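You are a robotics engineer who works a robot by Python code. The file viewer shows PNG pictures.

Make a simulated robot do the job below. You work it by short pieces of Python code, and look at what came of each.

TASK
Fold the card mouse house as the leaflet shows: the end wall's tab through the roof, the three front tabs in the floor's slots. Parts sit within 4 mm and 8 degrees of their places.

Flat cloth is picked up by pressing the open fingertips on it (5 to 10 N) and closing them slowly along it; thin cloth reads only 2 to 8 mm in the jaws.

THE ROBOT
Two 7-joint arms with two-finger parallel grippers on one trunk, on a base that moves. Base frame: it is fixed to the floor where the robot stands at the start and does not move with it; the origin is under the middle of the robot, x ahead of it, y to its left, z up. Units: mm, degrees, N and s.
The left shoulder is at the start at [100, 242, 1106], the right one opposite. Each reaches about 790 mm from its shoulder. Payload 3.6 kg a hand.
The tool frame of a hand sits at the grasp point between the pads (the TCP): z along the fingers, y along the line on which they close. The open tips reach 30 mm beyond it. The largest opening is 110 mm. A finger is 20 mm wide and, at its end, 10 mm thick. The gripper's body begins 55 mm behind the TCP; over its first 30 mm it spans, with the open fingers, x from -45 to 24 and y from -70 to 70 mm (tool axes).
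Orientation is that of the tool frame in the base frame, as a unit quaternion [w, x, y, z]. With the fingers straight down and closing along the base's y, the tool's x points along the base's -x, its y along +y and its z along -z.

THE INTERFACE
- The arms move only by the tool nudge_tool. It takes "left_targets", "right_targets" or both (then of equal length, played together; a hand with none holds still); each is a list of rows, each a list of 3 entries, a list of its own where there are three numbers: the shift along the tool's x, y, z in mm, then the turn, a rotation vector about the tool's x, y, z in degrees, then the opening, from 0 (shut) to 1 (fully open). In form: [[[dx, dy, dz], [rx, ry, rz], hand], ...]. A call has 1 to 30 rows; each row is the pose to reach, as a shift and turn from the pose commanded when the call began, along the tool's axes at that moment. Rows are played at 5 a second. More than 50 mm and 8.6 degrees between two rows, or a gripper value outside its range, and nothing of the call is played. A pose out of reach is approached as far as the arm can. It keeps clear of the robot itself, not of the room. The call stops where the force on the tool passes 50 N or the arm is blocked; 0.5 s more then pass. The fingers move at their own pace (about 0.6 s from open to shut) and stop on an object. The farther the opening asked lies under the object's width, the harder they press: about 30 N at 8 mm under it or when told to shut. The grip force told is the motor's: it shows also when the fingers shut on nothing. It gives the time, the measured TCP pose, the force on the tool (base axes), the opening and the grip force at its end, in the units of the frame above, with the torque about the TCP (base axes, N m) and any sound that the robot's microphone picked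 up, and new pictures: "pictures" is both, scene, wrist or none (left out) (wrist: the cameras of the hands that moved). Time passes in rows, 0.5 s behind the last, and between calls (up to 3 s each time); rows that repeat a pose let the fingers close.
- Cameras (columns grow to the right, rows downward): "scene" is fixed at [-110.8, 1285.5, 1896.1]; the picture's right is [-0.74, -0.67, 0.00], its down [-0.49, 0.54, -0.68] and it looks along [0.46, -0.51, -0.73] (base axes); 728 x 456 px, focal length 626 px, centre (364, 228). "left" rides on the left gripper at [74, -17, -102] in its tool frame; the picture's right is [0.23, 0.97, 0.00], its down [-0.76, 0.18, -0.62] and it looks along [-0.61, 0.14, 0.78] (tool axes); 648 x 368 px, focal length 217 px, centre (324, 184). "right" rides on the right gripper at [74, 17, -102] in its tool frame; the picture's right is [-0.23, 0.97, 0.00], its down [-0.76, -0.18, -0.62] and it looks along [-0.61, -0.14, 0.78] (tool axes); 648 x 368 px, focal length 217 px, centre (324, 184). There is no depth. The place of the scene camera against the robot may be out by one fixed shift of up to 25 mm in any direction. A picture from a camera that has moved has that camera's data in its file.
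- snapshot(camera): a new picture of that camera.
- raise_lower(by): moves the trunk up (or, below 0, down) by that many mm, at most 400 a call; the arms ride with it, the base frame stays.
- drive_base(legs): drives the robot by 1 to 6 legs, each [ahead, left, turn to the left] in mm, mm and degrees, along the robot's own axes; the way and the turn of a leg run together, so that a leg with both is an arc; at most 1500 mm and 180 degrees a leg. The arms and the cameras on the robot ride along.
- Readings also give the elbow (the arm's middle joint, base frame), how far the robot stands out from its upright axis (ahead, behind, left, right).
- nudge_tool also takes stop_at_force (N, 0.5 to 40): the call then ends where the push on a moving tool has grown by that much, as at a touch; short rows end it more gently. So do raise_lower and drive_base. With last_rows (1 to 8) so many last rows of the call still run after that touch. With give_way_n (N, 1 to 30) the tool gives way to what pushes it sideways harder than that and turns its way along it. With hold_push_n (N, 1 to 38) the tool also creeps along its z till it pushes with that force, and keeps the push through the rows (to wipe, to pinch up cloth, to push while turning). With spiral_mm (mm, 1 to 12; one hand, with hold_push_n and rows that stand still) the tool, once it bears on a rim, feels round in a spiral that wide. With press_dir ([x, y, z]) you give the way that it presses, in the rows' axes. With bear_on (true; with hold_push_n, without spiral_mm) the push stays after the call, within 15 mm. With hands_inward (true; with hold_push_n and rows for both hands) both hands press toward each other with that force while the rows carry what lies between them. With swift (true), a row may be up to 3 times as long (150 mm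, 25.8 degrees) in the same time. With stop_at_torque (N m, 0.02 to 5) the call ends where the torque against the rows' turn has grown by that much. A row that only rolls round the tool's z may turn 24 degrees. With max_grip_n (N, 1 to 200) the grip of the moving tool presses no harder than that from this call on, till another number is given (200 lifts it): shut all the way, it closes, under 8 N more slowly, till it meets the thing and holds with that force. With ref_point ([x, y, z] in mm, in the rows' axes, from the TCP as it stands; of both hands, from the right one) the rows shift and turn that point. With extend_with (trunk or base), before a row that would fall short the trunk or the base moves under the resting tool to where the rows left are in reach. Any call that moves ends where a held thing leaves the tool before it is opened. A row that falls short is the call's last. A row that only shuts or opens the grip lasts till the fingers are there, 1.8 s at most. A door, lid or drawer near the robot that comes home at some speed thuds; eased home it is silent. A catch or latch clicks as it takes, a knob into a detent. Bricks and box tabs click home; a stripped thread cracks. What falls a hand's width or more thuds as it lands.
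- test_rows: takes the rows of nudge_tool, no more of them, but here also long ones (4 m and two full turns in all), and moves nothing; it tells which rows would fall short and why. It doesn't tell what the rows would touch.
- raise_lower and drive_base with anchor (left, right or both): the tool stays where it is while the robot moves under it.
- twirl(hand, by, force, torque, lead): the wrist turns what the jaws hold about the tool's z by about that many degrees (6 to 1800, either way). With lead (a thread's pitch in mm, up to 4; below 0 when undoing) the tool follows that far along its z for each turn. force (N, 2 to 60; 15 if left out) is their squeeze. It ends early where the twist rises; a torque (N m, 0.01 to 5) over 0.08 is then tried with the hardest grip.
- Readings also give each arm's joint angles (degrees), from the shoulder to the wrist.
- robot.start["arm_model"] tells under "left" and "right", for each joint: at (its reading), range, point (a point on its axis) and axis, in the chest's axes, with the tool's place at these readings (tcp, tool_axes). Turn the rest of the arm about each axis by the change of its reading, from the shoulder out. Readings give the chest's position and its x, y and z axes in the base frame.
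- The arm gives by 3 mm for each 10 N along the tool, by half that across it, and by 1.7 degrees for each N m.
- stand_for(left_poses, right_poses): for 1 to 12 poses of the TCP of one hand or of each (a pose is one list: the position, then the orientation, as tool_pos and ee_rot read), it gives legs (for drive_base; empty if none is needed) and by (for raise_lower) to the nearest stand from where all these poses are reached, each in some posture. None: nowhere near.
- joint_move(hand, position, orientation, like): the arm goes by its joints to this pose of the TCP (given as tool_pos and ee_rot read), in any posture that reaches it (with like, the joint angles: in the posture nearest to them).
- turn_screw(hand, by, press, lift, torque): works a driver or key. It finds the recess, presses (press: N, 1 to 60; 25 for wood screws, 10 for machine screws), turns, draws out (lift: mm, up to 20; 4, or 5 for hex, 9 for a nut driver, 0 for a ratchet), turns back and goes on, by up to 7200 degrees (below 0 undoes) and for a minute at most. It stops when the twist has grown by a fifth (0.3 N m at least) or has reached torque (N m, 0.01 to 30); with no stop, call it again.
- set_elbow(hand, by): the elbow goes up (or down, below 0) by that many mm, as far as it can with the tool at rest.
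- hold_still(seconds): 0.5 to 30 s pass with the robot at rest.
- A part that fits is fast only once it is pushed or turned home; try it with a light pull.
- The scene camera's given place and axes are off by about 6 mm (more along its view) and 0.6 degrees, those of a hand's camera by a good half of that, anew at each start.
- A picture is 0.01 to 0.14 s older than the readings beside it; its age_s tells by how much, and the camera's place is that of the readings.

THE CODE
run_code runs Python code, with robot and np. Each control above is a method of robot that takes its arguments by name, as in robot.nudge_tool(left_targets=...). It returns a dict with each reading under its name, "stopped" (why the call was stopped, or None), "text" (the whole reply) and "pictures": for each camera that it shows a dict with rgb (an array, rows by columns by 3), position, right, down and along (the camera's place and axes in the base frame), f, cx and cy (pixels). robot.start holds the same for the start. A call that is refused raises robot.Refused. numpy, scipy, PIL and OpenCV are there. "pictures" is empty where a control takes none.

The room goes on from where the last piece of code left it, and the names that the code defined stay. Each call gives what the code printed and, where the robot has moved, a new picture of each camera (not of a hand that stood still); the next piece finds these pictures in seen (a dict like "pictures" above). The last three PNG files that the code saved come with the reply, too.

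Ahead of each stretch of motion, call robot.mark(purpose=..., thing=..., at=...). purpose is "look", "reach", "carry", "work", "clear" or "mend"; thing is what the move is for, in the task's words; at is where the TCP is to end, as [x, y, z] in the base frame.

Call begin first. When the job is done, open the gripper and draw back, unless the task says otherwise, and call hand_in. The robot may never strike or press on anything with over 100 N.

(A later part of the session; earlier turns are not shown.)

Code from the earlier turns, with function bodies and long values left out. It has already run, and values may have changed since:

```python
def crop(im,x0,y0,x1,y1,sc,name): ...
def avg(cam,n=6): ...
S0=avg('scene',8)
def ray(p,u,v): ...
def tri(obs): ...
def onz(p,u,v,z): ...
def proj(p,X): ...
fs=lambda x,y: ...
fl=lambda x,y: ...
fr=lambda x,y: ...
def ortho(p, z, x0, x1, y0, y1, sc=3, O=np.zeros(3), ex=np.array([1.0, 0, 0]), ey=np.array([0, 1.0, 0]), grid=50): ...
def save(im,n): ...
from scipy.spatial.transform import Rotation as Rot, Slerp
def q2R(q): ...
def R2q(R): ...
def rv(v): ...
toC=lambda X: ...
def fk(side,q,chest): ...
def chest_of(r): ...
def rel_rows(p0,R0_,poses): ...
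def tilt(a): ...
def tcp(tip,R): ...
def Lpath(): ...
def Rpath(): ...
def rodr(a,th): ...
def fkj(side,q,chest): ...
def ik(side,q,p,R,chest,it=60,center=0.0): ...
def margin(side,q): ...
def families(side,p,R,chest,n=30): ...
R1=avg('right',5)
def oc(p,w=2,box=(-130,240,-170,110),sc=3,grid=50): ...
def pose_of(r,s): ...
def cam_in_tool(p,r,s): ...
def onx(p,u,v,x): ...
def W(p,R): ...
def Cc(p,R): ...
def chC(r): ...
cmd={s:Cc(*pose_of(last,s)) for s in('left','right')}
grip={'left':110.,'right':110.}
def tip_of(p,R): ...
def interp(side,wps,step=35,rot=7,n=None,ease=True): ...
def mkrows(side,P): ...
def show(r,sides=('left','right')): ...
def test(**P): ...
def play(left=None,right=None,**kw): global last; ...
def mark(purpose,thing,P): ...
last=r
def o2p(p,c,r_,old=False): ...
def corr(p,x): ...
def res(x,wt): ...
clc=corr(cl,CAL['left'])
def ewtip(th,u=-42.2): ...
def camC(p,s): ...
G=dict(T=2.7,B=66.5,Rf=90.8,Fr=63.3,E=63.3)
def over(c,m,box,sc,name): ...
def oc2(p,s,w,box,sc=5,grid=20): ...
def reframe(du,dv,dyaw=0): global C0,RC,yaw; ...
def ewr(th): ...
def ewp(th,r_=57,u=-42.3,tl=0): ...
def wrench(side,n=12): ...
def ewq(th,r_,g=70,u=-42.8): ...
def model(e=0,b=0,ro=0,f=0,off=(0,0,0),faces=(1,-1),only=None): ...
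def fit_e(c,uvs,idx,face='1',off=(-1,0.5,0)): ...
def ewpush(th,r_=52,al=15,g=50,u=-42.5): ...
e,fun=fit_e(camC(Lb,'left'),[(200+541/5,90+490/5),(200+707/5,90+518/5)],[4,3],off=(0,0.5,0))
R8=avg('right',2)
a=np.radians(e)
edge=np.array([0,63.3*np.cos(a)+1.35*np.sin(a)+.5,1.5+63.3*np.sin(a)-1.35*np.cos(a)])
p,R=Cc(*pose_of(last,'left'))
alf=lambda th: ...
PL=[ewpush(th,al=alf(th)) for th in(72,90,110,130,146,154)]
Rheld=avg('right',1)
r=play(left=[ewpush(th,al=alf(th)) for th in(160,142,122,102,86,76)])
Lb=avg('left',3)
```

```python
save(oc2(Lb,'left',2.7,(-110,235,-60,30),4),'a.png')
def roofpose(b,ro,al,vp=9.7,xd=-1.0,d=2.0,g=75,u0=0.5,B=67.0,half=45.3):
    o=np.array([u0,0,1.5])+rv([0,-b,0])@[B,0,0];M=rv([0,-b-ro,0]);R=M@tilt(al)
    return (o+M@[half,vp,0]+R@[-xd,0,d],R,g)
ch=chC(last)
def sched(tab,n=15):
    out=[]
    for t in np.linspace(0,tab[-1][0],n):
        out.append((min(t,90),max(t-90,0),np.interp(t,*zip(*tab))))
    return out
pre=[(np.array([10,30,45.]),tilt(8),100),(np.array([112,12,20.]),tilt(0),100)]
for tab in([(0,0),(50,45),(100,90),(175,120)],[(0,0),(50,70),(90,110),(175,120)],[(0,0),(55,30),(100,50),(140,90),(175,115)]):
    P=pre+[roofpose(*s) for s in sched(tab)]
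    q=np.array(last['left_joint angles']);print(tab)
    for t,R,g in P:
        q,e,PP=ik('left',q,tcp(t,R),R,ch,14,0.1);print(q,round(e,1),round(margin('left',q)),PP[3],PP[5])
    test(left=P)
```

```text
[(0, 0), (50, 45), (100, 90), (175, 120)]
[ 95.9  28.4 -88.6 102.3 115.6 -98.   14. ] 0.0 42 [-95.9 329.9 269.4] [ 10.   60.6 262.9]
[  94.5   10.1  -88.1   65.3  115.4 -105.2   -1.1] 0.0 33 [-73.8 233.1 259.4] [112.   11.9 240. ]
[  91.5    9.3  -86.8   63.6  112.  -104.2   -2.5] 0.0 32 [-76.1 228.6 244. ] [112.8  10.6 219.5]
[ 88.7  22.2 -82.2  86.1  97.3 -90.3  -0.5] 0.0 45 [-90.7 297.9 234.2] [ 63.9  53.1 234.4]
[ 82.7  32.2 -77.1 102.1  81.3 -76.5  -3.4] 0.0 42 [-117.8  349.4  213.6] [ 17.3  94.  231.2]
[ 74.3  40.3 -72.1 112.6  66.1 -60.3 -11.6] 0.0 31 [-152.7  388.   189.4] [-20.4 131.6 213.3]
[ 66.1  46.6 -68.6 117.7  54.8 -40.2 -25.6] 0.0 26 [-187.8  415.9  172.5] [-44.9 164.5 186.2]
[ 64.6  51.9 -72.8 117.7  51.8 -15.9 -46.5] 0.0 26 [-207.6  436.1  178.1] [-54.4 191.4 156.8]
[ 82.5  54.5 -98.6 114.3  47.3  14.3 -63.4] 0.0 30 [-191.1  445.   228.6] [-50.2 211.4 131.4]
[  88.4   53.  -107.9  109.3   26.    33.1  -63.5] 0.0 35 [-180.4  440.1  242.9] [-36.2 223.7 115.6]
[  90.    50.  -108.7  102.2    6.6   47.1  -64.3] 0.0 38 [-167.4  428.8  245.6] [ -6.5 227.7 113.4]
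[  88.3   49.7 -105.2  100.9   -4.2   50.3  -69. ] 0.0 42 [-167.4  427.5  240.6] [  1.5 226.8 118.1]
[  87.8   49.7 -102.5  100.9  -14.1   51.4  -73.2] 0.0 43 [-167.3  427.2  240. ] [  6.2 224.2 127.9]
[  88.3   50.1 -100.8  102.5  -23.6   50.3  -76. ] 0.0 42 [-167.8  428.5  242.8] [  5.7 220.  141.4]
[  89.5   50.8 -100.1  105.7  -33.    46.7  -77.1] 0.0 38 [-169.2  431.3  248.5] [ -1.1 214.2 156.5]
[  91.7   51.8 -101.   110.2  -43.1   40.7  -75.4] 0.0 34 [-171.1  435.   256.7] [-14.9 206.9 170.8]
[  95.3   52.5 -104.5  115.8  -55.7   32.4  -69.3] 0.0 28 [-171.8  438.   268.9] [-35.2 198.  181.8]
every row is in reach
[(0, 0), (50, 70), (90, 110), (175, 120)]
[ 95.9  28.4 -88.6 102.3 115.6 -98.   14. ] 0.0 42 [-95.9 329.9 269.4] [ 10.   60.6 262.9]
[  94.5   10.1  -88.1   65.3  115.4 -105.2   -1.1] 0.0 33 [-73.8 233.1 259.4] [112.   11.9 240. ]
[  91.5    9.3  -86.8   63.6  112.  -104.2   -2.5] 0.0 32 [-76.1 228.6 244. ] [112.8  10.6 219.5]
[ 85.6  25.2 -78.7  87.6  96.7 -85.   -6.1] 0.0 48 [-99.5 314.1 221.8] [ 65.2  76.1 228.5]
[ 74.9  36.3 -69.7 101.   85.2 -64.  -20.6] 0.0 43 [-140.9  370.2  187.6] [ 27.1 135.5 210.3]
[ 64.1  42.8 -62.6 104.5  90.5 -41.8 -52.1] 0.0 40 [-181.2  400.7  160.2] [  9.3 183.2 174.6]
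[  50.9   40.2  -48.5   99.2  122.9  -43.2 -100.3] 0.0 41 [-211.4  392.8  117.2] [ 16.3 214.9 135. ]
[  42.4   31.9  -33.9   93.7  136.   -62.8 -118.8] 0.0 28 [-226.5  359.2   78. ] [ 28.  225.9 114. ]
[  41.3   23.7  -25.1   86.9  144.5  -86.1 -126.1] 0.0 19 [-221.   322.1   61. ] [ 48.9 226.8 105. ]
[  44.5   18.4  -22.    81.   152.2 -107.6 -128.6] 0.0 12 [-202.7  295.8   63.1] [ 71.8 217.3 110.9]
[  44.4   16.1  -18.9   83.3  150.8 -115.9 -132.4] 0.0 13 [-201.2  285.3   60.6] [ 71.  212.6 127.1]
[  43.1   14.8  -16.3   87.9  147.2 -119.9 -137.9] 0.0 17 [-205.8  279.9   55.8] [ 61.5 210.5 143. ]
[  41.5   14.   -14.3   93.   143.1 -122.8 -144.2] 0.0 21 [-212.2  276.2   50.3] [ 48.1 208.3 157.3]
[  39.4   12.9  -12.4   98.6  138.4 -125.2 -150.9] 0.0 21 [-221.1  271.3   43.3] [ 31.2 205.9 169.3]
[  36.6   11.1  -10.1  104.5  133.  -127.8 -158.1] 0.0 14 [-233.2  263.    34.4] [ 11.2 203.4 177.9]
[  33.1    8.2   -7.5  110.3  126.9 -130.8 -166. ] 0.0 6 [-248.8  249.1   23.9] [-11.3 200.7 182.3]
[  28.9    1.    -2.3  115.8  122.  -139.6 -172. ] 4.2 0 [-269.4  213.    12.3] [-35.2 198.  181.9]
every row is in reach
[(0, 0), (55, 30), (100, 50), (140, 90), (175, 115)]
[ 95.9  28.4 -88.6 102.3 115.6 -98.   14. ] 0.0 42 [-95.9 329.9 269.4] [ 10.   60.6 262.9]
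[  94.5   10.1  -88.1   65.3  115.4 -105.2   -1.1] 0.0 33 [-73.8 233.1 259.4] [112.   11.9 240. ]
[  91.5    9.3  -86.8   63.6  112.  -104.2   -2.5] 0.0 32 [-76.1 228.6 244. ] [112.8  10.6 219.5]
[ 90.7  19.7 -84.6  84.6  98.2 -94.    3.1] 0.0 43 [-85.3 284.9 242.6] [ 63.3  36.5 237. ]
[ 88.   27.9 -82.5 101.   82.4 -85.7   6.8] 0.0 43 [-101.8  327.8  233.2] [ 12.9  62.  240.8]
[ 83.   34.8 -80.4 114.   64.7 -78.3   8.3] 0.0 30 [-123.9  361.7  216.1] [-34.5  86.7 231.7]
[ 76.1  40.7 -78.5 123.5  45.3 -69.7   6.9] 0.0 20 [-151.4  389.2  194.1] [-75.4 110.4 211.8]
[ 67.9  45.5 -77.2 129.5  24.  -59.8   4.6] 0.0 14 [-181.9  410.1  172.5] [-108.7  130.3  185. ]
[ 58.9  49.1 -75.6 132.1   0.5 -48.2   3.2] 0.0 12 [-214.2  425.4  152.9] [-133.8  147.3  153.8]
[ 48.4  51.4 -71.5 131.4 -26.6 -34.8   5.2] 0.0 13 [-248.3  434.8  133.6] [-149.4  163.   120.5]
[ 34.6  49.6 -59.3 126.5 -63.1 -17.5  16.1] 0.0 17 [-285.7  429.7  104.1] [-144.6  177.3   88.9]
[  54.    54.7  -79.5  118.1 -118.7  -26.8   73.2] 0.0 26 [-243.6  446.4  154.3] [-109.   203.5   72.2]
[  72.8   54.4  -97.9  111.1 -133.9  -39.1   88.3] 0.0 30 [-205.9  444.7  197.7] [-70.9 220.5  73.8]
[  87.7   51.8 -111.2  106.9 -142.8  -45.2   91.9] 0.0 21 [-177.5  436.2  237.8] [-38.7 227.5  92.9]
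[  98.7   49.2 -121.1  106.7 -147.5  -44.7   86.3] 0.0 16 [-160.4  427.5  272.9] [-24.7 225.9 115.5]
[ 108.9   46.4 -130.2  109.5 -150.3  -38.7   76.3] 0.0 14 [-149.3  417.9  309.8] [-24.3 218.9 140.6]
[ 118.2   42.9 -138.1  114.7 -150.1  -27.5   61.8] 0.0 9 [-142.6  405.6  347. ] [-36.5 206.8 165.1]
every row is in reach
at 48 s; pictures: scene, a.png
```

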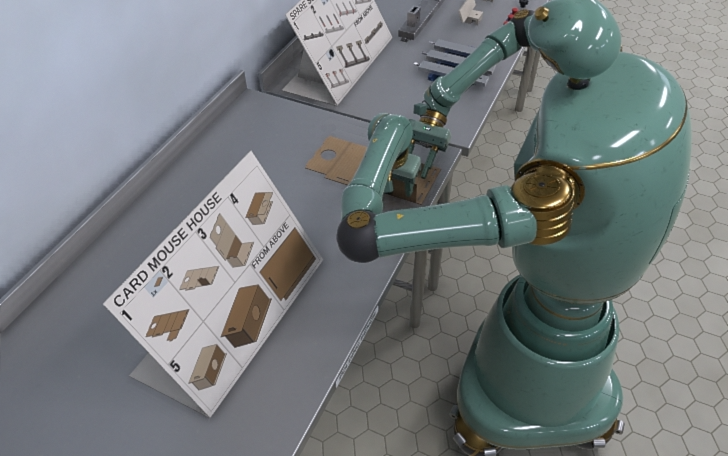

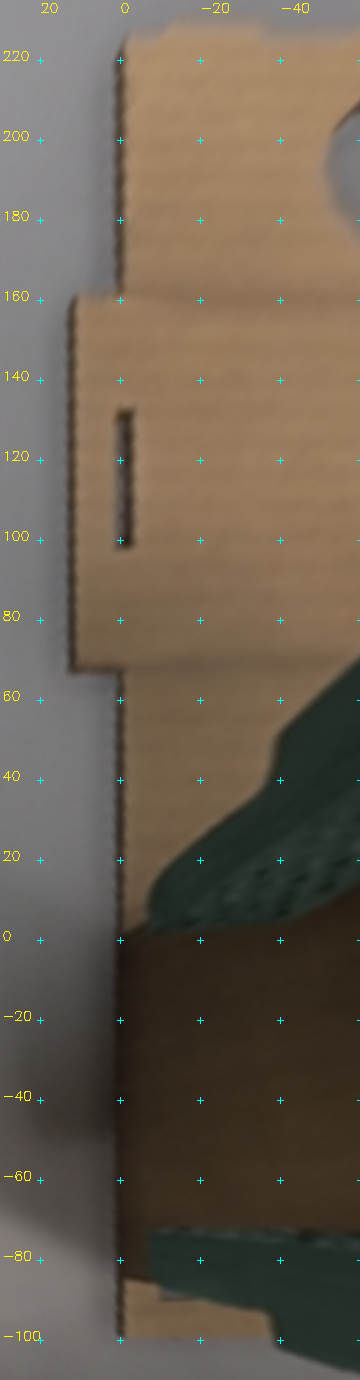

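```python
cmd['right']=(cmd['right'][0]+[0,0,-3],tilt(-55))
PR=[(np.array(t),tilt(-55),46) for t in([-42.8,-80.6,13],[-42.8,-84,18],[-42.8,-91,19],[-42.8,-99,19],[-42.8,-105,18],[-42.8,-108,16],[-42.8,-108,13.5])]
PL=interp('left',[([40,24,36],tilt(7),90),([105,14,16],tilt(1),104),([113,12.5,6],tilt(0),104)],n=7)
mark('reach','back wall and roof',PL)
play(left=PL,right=PR)
r=play(right=[PR[-1]]*4,hold_push_n=20,press_dir=list(map(float,tilt(-55).T@[0,0,-1])),bear_on=True)
L7=avg('left',4);clc['rgb']=L7['rgb'];R8=avg('right',3)
save(ortho(clc,33,-60,25,-125,125,6,grid=10),'a.png')
save(np.hstack([oc2(L7,'left',2.7,(-110,235,-70,30),4),oc2(R8,'right',2.7,(-110,235,-155,20),4)]),'b.png')
c=camC(S0,'scene');o_,d_=ray(c,251,150.5);print(o_+d_*(253-o_[1])/d_[1],onz(c,323.7,260,0))
```

```text
t 50.0 stopped: None
left tip [113.   11.6   5.5] cmd [113.   12.5   6. ] rot err [ 0.1  0.2 -0.2] F [-0.8  0.8  0.6] M*100 [2.8 2.3 0. ] grip 104.2 0.0 q [93.8, 9.5, -89.8, 63.9, 114.5, -102.5, -3.1]
right tip [ -43.7 -107.3   10.1] cmd [ -42.8 -108.    13.5] rot err [ 0.2 -0.   0.2] F [ 0.3 -0.7  5.2] M*100 [11.3  2.9 -2. ] grip 44.8 0.1 q [83.4, 54.8, -98.2, 112.6, 128.6, -35.6, 126.0]
  > left joints allow a turn about the tool's z of: [170.0, -200.0]
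  > right joints allow a turn about the tool's z of: [80.0, -320.0]
t 50.9 stopped: None
left tip [113.3  11.3   5.3] cmd [113.   12.5   6. ] rot err [ 0.  -0.  -0.3] F [ 0.1 -0.   0.7] M*100 [ 2.9 -0.9 -2. ] grip 104.2 0.1 q [93.7, 9.6, -89.8, 64.1, 114.2, -102.4, -3.0]
right tip [ -42.2 -106.6   10.1] cmd [ -42.8 -108.    13.5] rot err [ 1.  -0.1 -0. ] F [-0.   0.5 21.5] M*100 [34.4 13.7 -1. ] grip 44.8 0.0 q [82.2, 54.7, -97.2, 111.9, 130.0, -35.8, 124.4]
  > left_mean force: [-0.01, -0.01, 0.08]
  > right_mean force: [-0.27, -0.14, 14.91]
  > right joints allow a turn about the tool's z of: [80.0, -320.0]
[182.3 253.  260.8] [ 31.5 254.8   0. ]
at 51 s; pictures: scene, right, left, a.png, b.png
```

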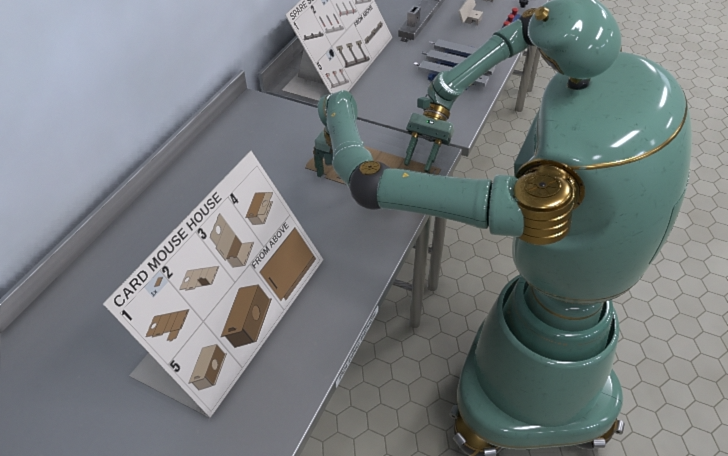

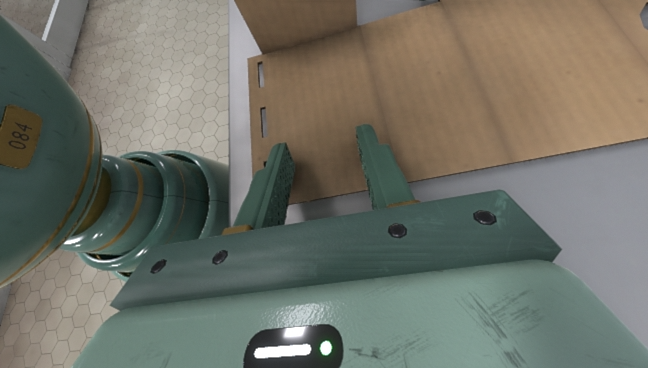

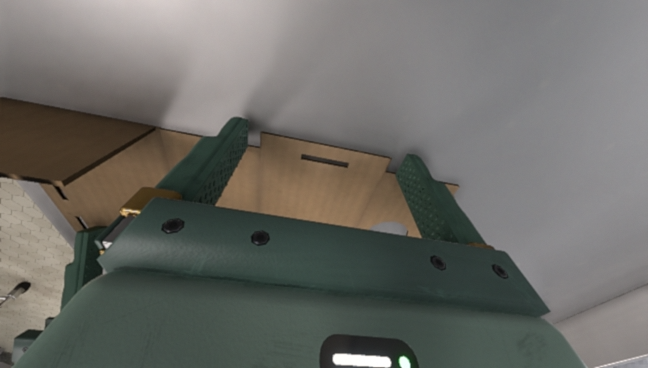

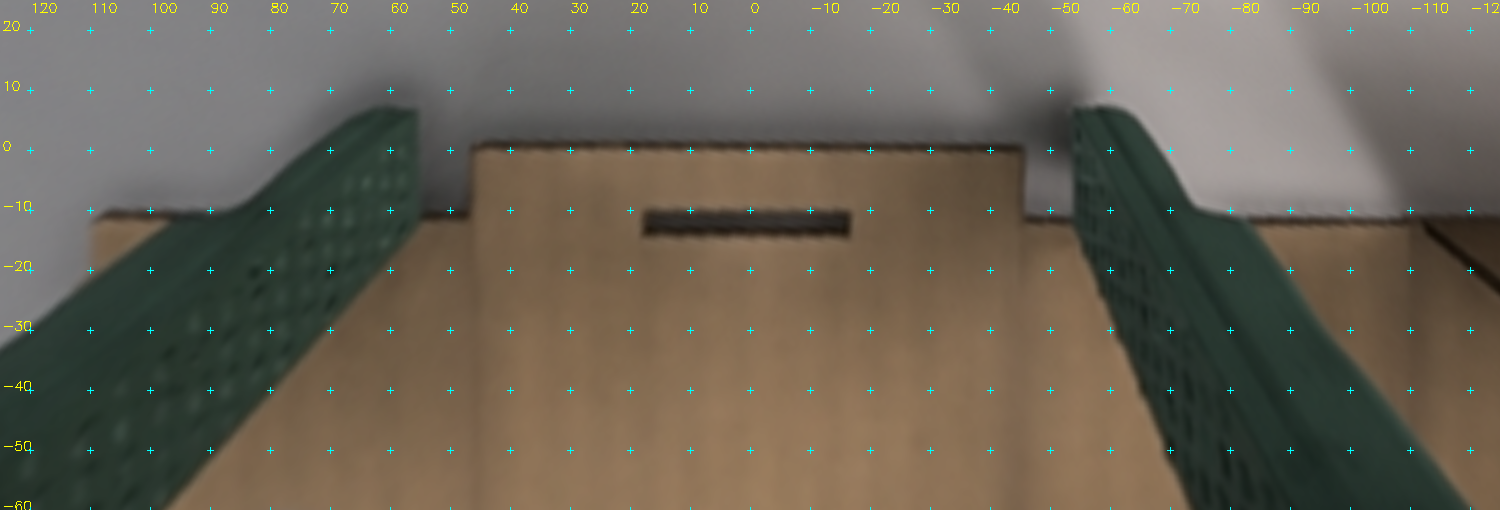

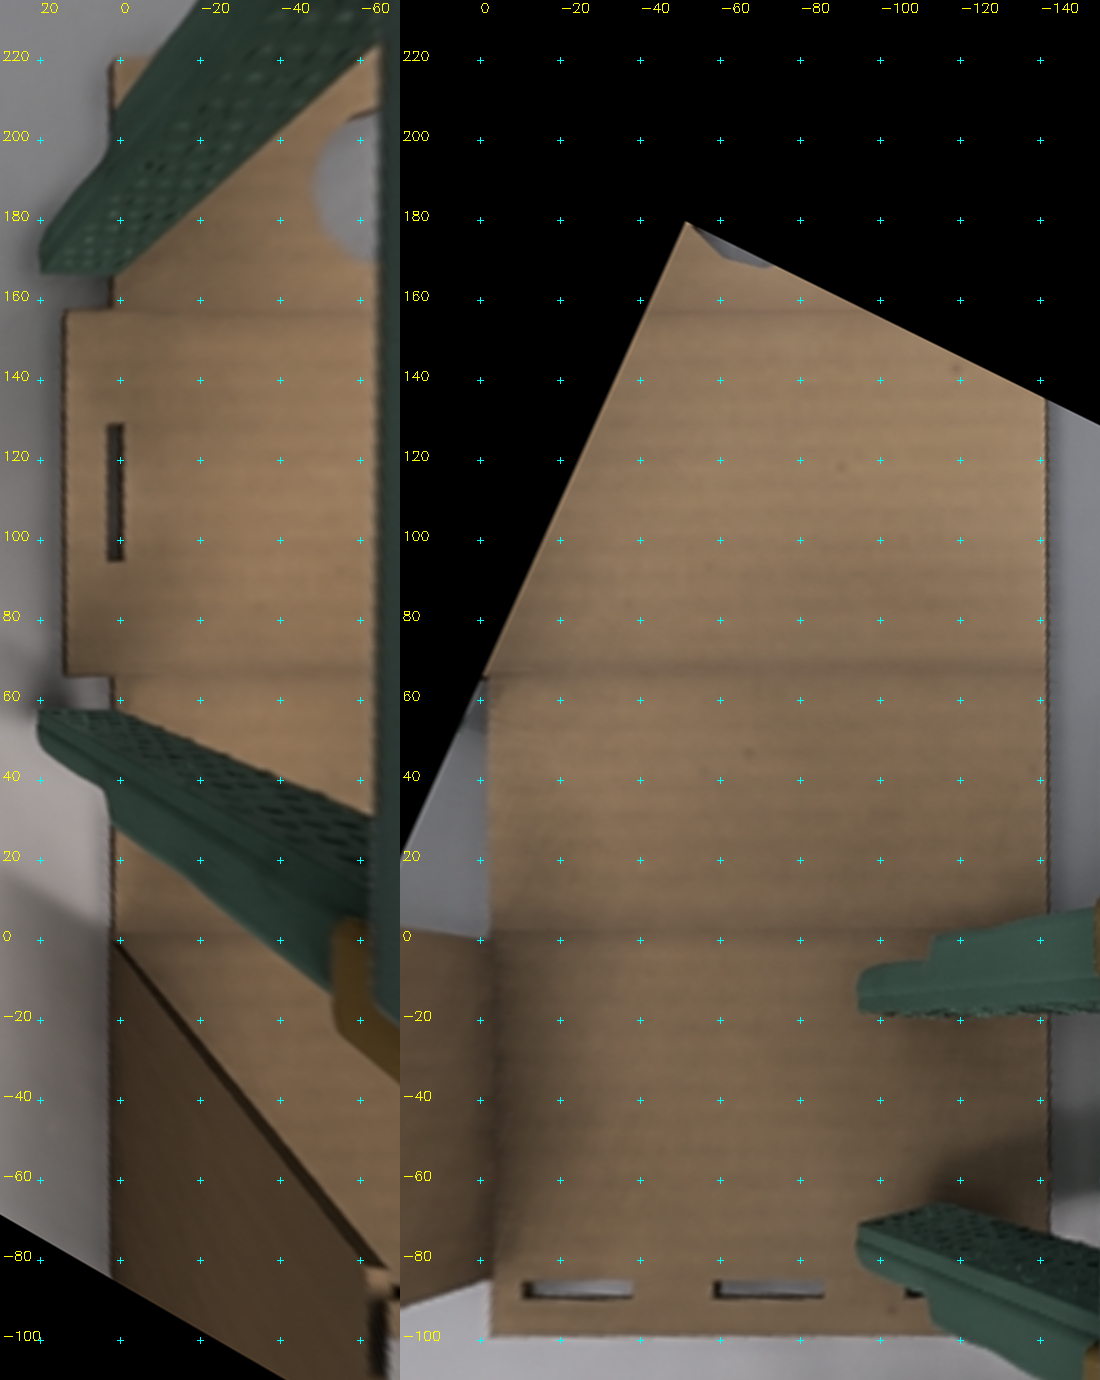

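```python
G.update(u0=1.5,B=65.8,Rf=89.6,Fr=64,ex=1.0)
t0=np.array([113.1,13,-1.8])
r=play(left=[(t0+[0,0,3],tilt(0),101),(t0,tilt(0),101),(t0,tilt(0),76)],max_grip_n=15)
def lift(th,al,g=76):
    M=rv([0,-th,0]);R=M@tilt(al)
    return (np.array([2.2,10.5,1.6])+M@[110.7,0,0]+R@[2.5,0,1.3],R,g)
if 87<r['left_grip_width']<93:
    PL=[lift(th,.6*th) for th in(0,2,5,10,16,22,28,33,36)]
    mark('work','back wall',[lift(80,38)])
    r=play(left=PL)
    R8=avg('right',2);over(camC(R8,'right'),model(87.3,36,off=(0,-1.5,0)),(200,0,648,220),3,'a.png')
    Lb=avg('left',2);over(camC(Lb,'left'),model(87.3,36),(100,60,520,260),3.5,'b.png')
```

```text
t 52.7 stopped: None
left tip [111.7  13.1   0. ] cmd [113.1  13.   -1.8] rot err [ 0.   0.  -0.1] F [ 2.3 -0.3  5.5] M*100 [ 3.3 17.8  1. ] grip 89.3 15.0 q [93.1, 9.7, -89.8, 64.0, 113.5, -101.8, -3.4]
right tip [ -42.4 -106.4   10.1] cmd [ -42.2 -106.6   10.1] rot err [-0.   0.   0.1] F [-0.1 -0.4 20.1] M*100 [35.4 10.2  1. ] grip 44.8 0.0 q [82.2, 54.7, -97.2, 111.9, 130.0, -35.8, 124.4]
  > left joints allow a turn about the tool's z of: [170.0, -200.0]
t 54.9 stopped: None
left tip [92.3 11.  63.6] cmd [93.  12.3 64.9] rot err [ 0.  -0.1  0.3] F [ 0.1 -0.4 -2.3] M*100 [ 2.5 -9.1 17. ] grip 89.3 15.0 q [85.4, 35.5, -83.5, 112.9, 65.6, -74.3, 7.7]
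right tip [ -42.1 -106.5   10.1] cmd [ -42.2 -106.6   10.1] rot err [0. 0. 0.] F [ 0.5  0.4 19.4] M*100 [33.5 10.8  3. ] grip 44.8 0.2 q [82.2, 54.7, -97.1, 111.9, 130.0, -35.8, 124.3]
  > left joints allow a turn about the tool's z of: [230.0, -210.0]
at 55 s; pictures: scene, left, a.png, b.png
```

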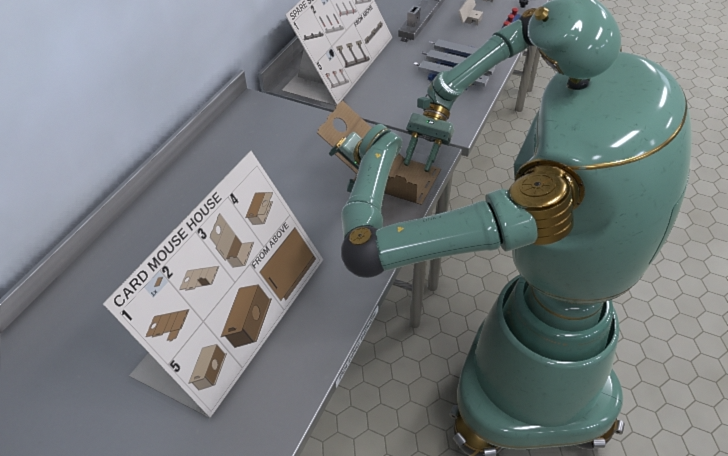

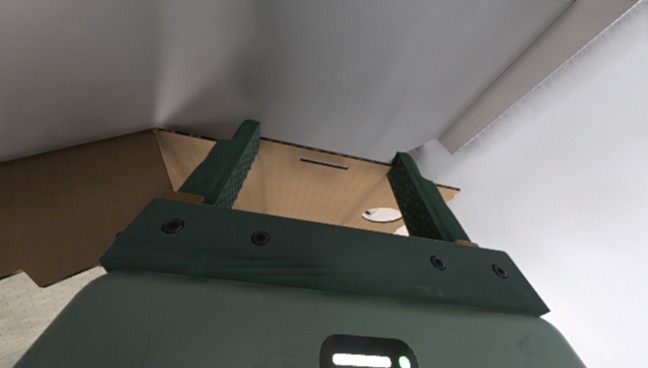

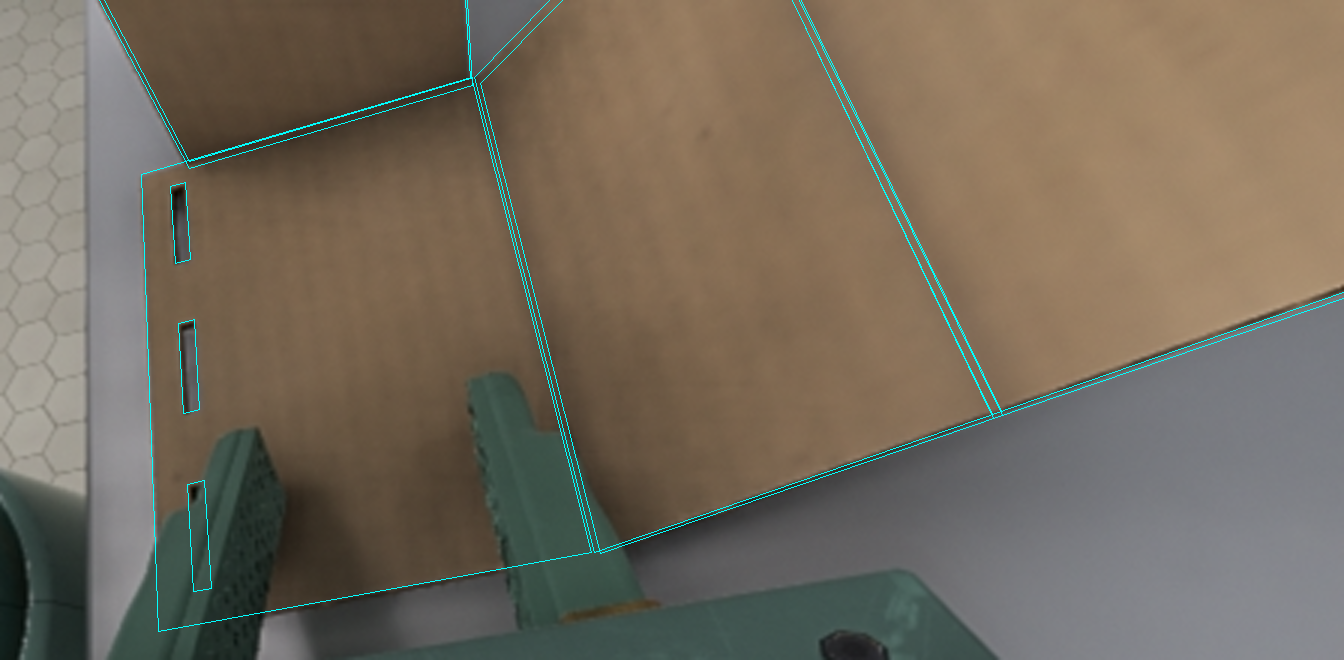

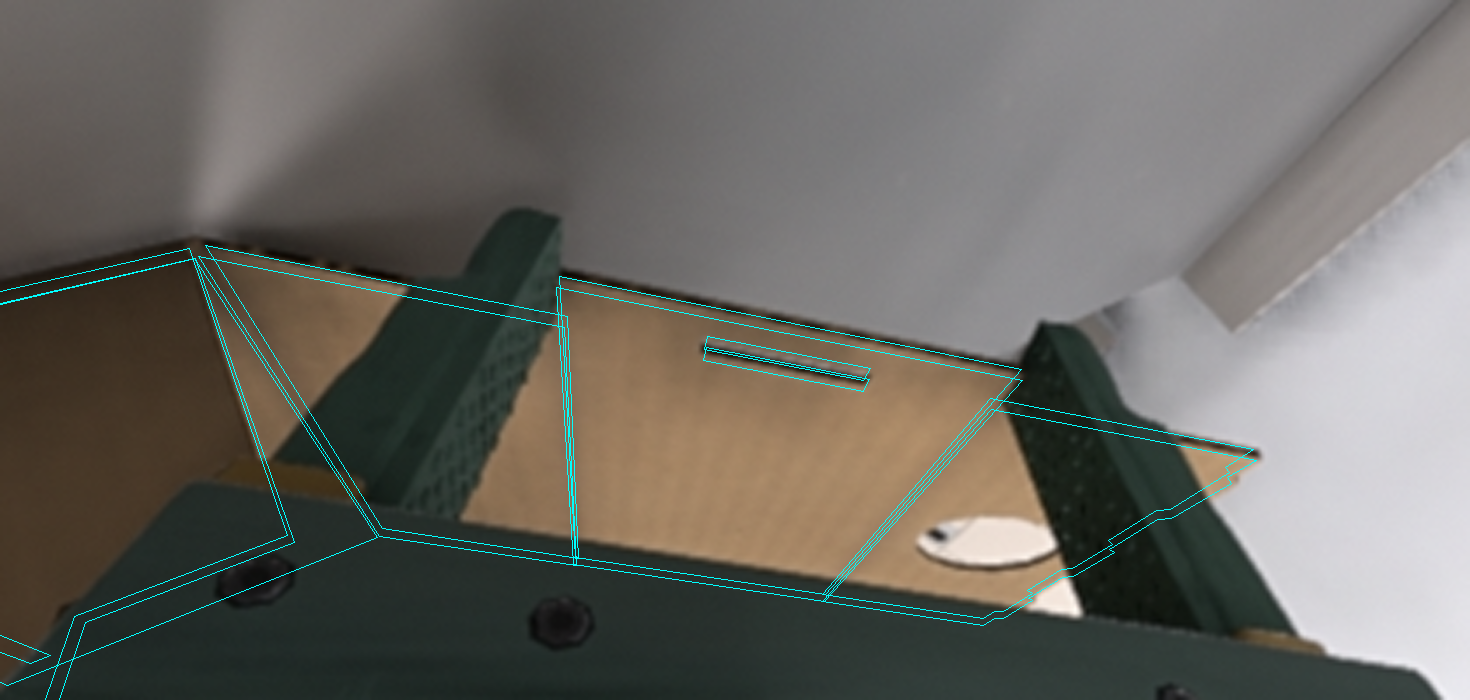

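```python
PL=[lift(th,min(38,.6*th)) for th in(39,45,51,57,63,70,76,80)]
if test(left=PL):
    r=play(left=PL,pictures='both');Lheld=r['pictures']['left'];save(r['pictures']['scene']['rgb'],'c.png')
    if not r['stopped']:
        r=play(left=[lift(th,38) for th in(76,68,60,52,44,37,32,30,30,30)])
    R8=avg('right',2);over(camC(R8,'right'),model(87.3,30,off=(0,-1.5,0)),(200,0,648,220),3,'a.png')
    over(camC(Lheld,'left'),model(87.3,80),(100,60,520,260),3.5,'b.png')
```

```text
every row is in reach
t 56.8 stopped: None
left tip [ 23.4  11.7 109. ] cmd [ 23.9  11.7 110.2] rot err [ 0.  -0.3  0.3] F [-0.  -1.9 -3.6] M*100 [-10.    5.1   4. ] grip 89.1 14.3 q [55.1, 48.9, -76.3, 132.6, -11.0, -49.2, 6.6]
right tip [ -42.1 -106.4   10.1] cmd [ -42.2 -106.6   10.1] rot err [-0.   0.1 -0. ] F [-0.  -0.8 20.3] M*100 [36.4 10.   1. ] grip 44.8 0.1 q [82.2, 54.7, -97.2, 111.8, 130.0, -35.8, 124.3]
  > left joints allow a turn about the tool's z of: [240.0, -250.0]
t 58.8 stopped: None
left tip [98.5 11.4 54.5] cmd [99.4 11.7 54.7] rot err [-0.1  0.1  0.2] F [ 0.8 -0.5  0.3] M*100 [-13.4  -6.4  10. ] grip 89.1 14.4 q [91.7, 41.5, -93.7, 105.2, 79.2, -40.8, -18.7]
right tip [ -42.6 -106.6   10. ] cmd [ -42.2 -106.6   10.1] rot err [ 0.1 -0.  -0.2] F [ 1.2  1.  19.6] M*100 [38.9 11.3  0. ] grip 44.8 0.1 q [82.3, 54.9, -97.2, 112.2, 129.8, -35.7, 124.5]
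  > left_mean force: [0.05, 0.08, 0.21]
  > right_mean force: [-0.12, -0.23, 19.96]
  > left joints allow a turn about the tool's z of: [280.0, -190.0]
at 59 s; pictures: scene, left, c.png, a.png, b.png
```

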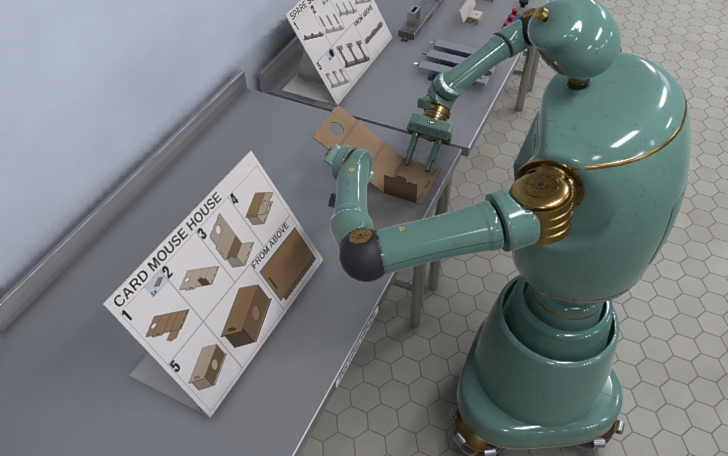

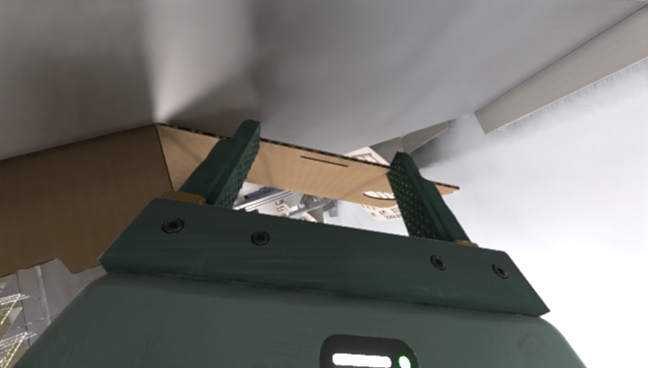

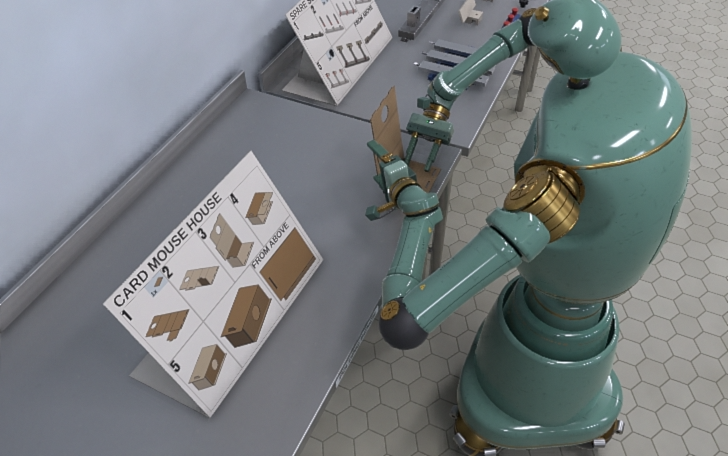

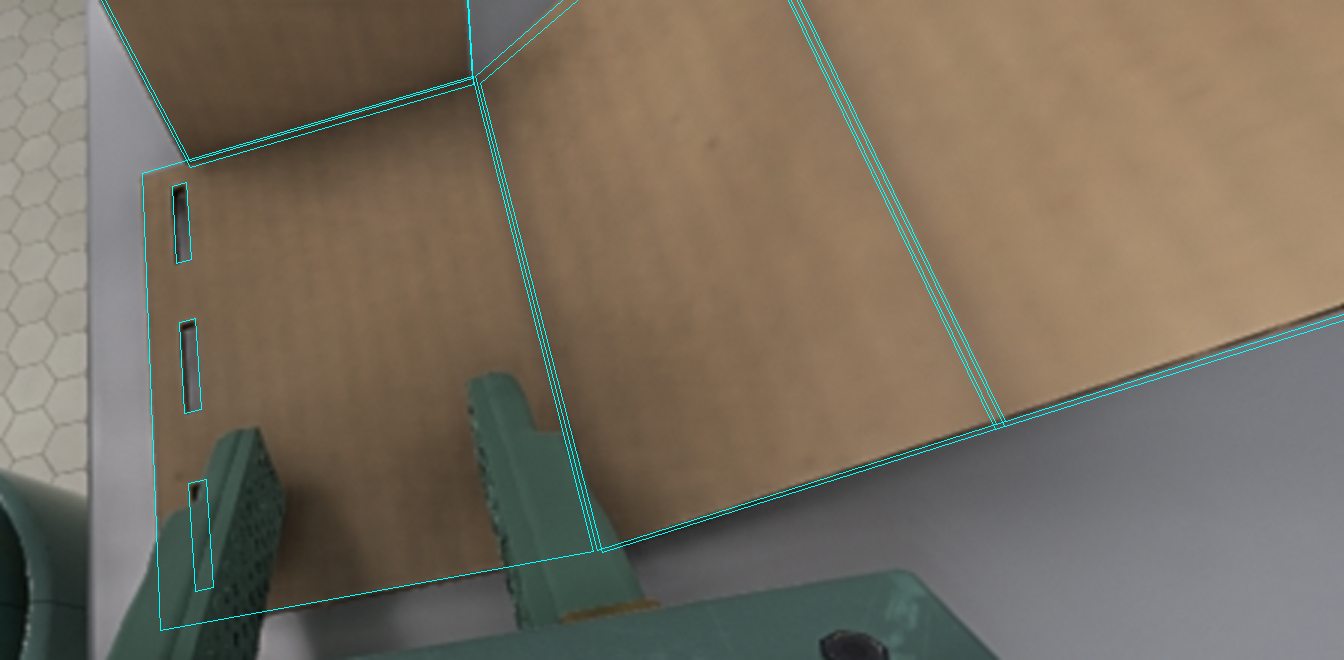

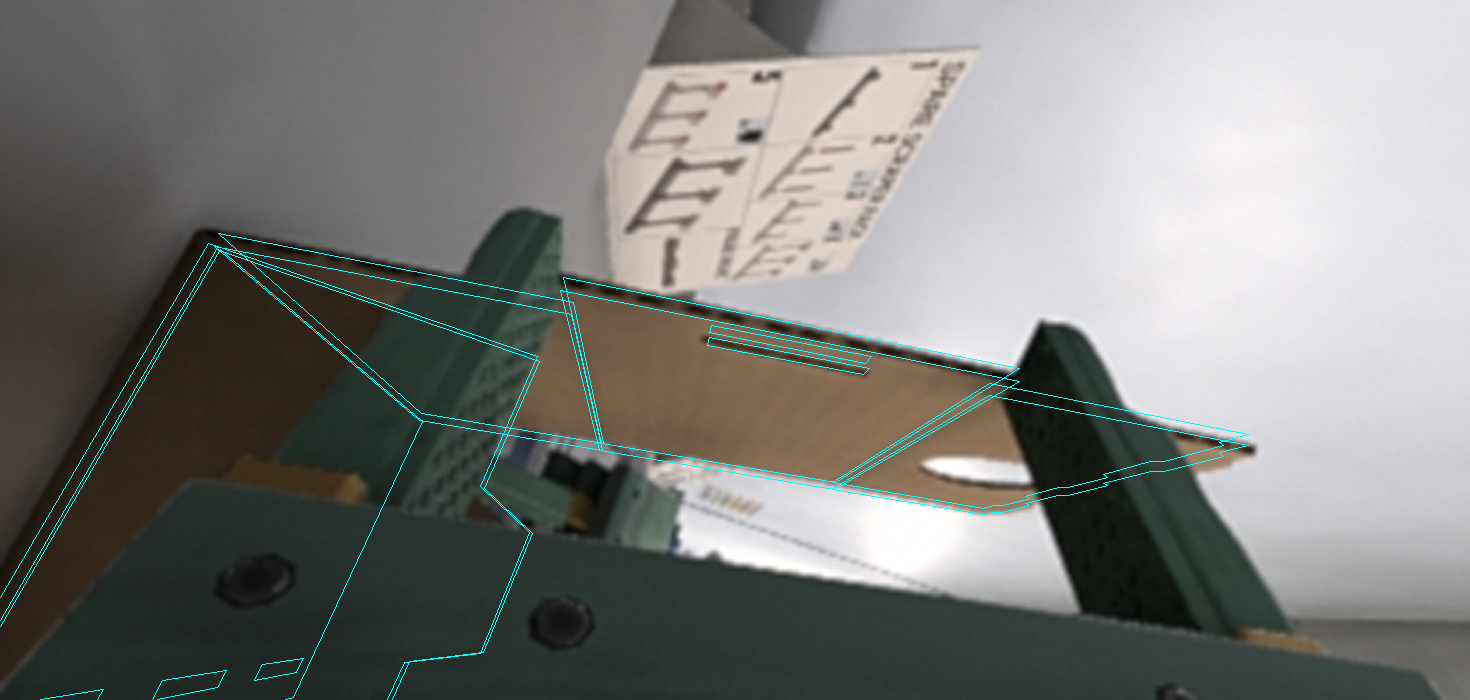

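```python
print('leaflet corner',onz(camC(R1,'right'),515,149,0))
Rdef=np.diag([-1.,1,-1])
def RP(b): return rv([-b,0,0])@Rdef
t,R,_=lift(30,38)
PL=[(t,R,100)]
grip['left']=100
PL+=interp('left',[(t-16*R[:,2]+[0,6,0],R,100),([118,36,70],Slerp([0,1],Rot.from_matrix([R,RP(40)]))(.6).as_matrix(),10),([140,27,62],RP(40),0)],step=14,rot=7.5)
q=np.array(last['left_joint angles']);ch=chC(last)
for t_,R_,g in PL[::2]+PL[-1:]:
    q,e,PP=ik('left',q,tcp(t_,R_),R_,ch,14,0.05);print(t_,round(g),q,PP[3],PP[5])
if test(left=PL):
    mark('reach','roof',PL);r=play(left=PL)
    Lb=avg('left',3);over(camC(Lb,'left'),model(87.3,27,-3),(100,0,560,260),3,'b.png')
    R8=avg('right',2);over(camC(R8,'right'),model(87.3,27,-3,off=(0,-1.5,0)),(200,0,648,220),3,'a.png')
```

```text
leaflet corner [ 40.3 259.9   0. ]
[99.4 11.7 54.7] 100 [ 91.1  41.5 -92.6 104.8  80.1 -41.6 -19.8] [-134.5  392.2  250. ] [ 12.7 147.  204.9]
[93.1 27.4 65.5] 100 [ 91.4  44.8 -91.4 107.6  82.3 -42.8 -21.2] [-144.8  406.6  254.4] [  6.5 162.7 215.7]
[98.4 29.3 66.6] 81 [ 92.4  43.1 -90.4 104.8  88.9 -47.8 -10. ] [-138.3  399.4  258. ] [ 19.3 158.7 226. ]
[103.7  31.2  67.5] 61 [ 93.5  41.4 -89.8 101.1  96.2 -52.3   0.1] [-131.8  391.6  261.8] [ 34.7 156.3 234.8]
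[109.1  33.   68.5] 42 [ 94.3  39.6 -89.2  96.7 103.8 -56.5   9.5] [-125.6  383.5  264.9] [ 51.9 155.9 241.7]
[114.5  34.8  69.4] 23 [ 94.7  37.8 -88.5  91.8 111.4 -60.6  18.4] [-120.   375.2  266.5] [ 70.2 157.8 246.3]
[120.5  35.   69.1] 9 [ 94.6  35.7 -87.7  86.2 118.6 -64.5  27.1] [-114.2  365.4  265.5] [ 89.4 160.3 247.2]
[127.6  32.1  66.5] 6 [ 93.8  33.  -86.5  79.7 125.  -68.2  35.9] [-107.8  352.7  261.2] [109.1 161.8 243.3]
[134.7  29.2  63.9] 2 [ 92.6  30.4 -84.8  73.1 130.8 -72.   44.9] [-102.5  339.9  254.8] [127.5 165.  236.8]
[140.  27.  62.] 0 [ 91.   28.4 -82.5  68.2 134.1 -75.2  52.1] [-99.5 330.1 247.4] [140.  168.4 230.5]
[140.  27.  62.] 0 [ 89.5  28.2 -79.8  68.2 132.5 -76.8  53.3] [-100.4  329.3  241.6] [140.  168.4 230.5]
every row is in reach
t 63.5 stopped: None
left tip [138.2  26.4  62.1] cmd [140.  27.  62.] rot err [-0.1 -0.   0.3] F [ 1.4  1.1 -0.7] M*100 [-1.2 -0.7 -3. ] grip 5.6 0.3 q [98.2, 28.6, -96.1, 68.7, 142.7, -67.4, 46.2]
right tip [ -41.8 -107.5   10.8] cmd [ -42.2 -106.6   10.1] rot err [ 0.1 -0.  -0.2] F [ 0.3 -0.1 19.7] M*100 [40.4 12.9 -1. ] grip 44.8 0.1 q [82.2, 54.8, -97.2, 112.1, 129.9, -35.7, 124.4]
  > left joints allow a turn about the tool's z of: [240.0, -140.0]
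at 63 s; pictures: scene, left, b.png, a.png
```

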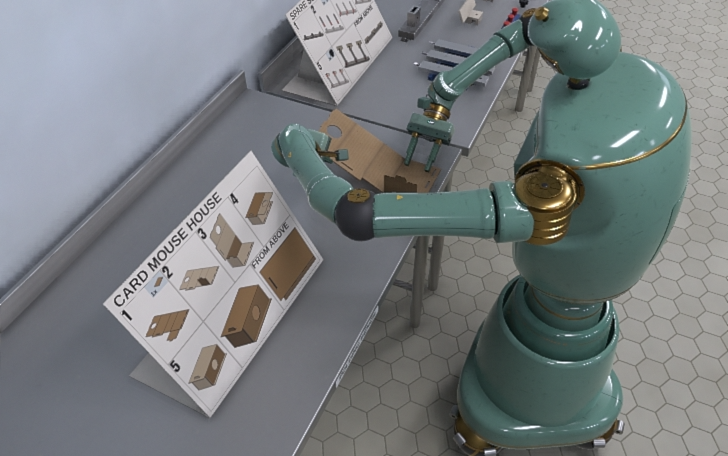

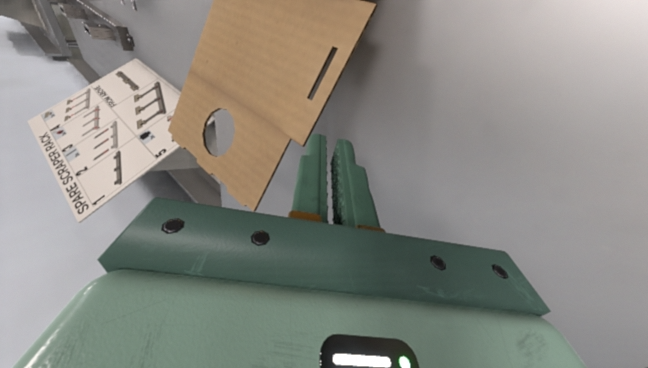

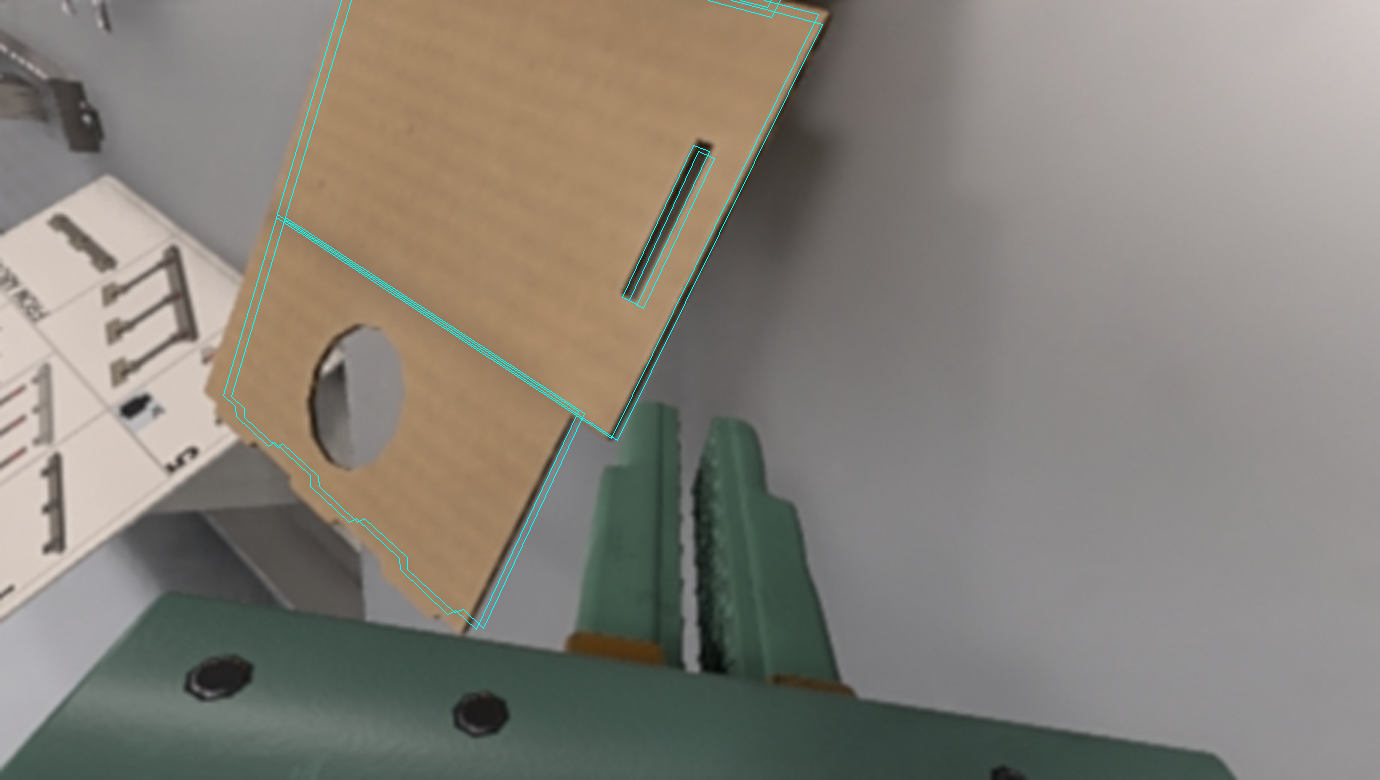

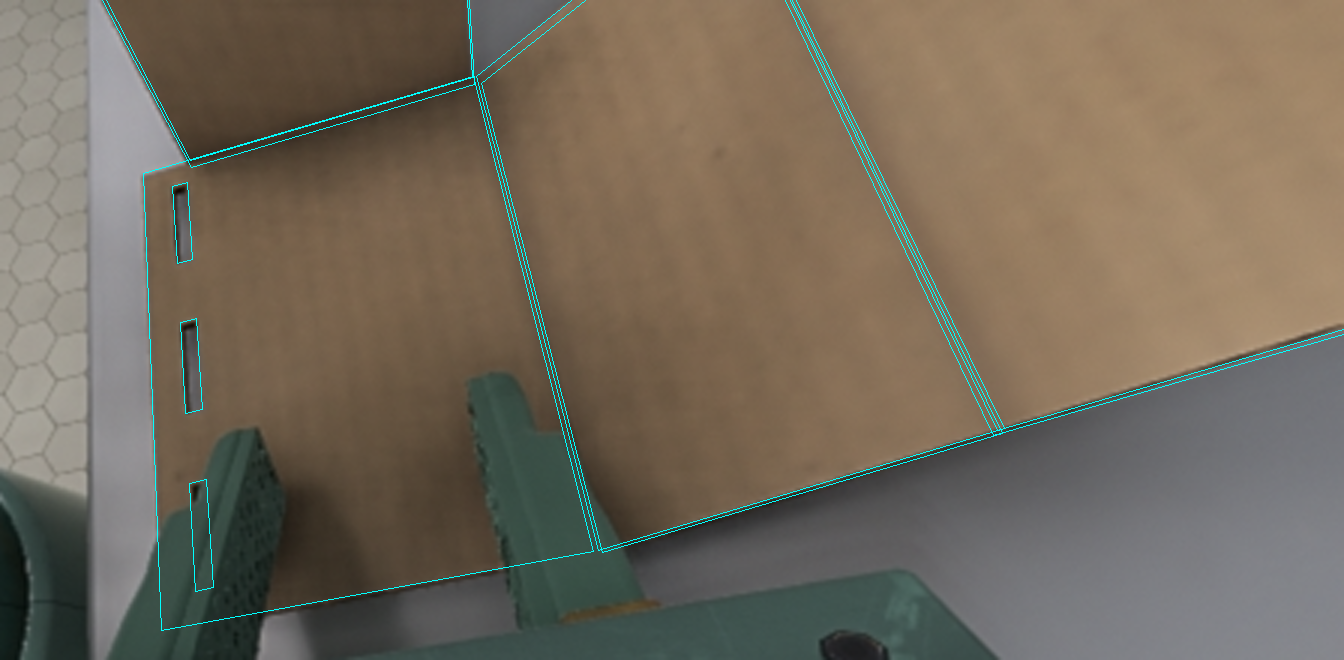

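```python
def bycorner(c,be,g):
    R=RP(be);return (np.asarray(c,float)-R@[10,-g/2,0],R,g)
def roofpt(b,ro,s,v=0,n=-1.35):
    return np.array([G['u0'],0,1.35])+rv([0,-b,0])@[G['B'],0,0]+rv([0,-b-ro,0])@[s,v,n]
def push(b,ro,vc=None):
    ph=b+ro;be=np.interp(ph,[30,80],[40,50]);g=np.interp(ph,[50,100],[6,48])
    if vc is None: vc=np.interp(ph,[30,80],[-3,-15])
    if ph<90: c=roofpt(b,ro,np.interp(ph,[25,70,90],[76,85,93]),vc)-[0,0,41]
    else: c=roofpt(b,ro,np.interp(ph,[90,110],[52,56]),vc)
    return bycorner(c,be,g)
grip['left']=6
PL=[bycorner(c,40,6) for c in([130,24,55],[130,17,40],[130,4,25],[130,-3,21])]
mark('reach','roof',PL)
PL2=[push(b,ro) for b,ro in((30,0),(37,3),(45,7),(53,11),(61,15),(69,20),(76,25),(82,31),(87,37),(89.5,43),(90,47))]
if test(left=PL+PL2):
    r=play(left=PL)
    mark('work','back wall and roof',PL2)
    r=play(left=PL2)
    Lb=avg('left',3);over(camC(Lb,'left'),model(87.3,90,47),(100,0,560,260),3,'b.png')
    R8=avg('right',2);over(camC(R8,'right'),model(87.3,90,47,off=(0,-1.5,0)),(0,0,500,220),3,'a.png')
```

```text
every row is in reach
t 64.8 stopped: None
left tip [138.7  -0.8  18. ] cmd [140.   -0.7  19.1] rot err [ 0.1 -0.   0.1] F [-0.5 -1.1  0.3] M*100 [1.8 2.6 1. ] grip 5.7 0.1 q [94.2, 23.5, -97.7, 64.2, 140.8, -62.4, 42.6]
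right tip [ -41.8 -107.5   10.8] cmd [ -42.2 -106.6   10.1] rot err [ 0.1 -0.  -0.2] F [ 0.6 -0.2 20.4] M*100 [38.8 14.5 -1. ] grip 44.8 0.0 q [82.3, 54.9, -97.2, 112.1, 129.9, -35.7, 124.5]
  > left joints allow a turn about the tool's z of: [230.0, -140.0]
t 67.3 stopped: None
left tip [-29.2  -1.2  87.6] cmd [-28.5   0.4  87.9] rot err [-0.  -0.1  0.3] F [2.3 0.  1.8] M*100 [-1.9  0.6  6. ] grip 48.1 0.2 q [102.9, 48.2, -104.4, 117.2, 121.3, -37.3, 62.0]
right tip [ -41.8 -107.4   10.9] cmd [ -42.2 -106.6   10.1] rot err [ 0.1 -0.  -0.2] F [ 0.4 -0.  19.1] M*100 [37.5 13.8  2. ] grip 44.8 0.1 q [82.2, 54.9, -97.2, 112.1, 129.9, -35.7, 124.4]
  > left joints allow a turn about the tool's z of: [250.0, -150.0]
at 67 s; pictures: scene, left, b.png, a.png
```

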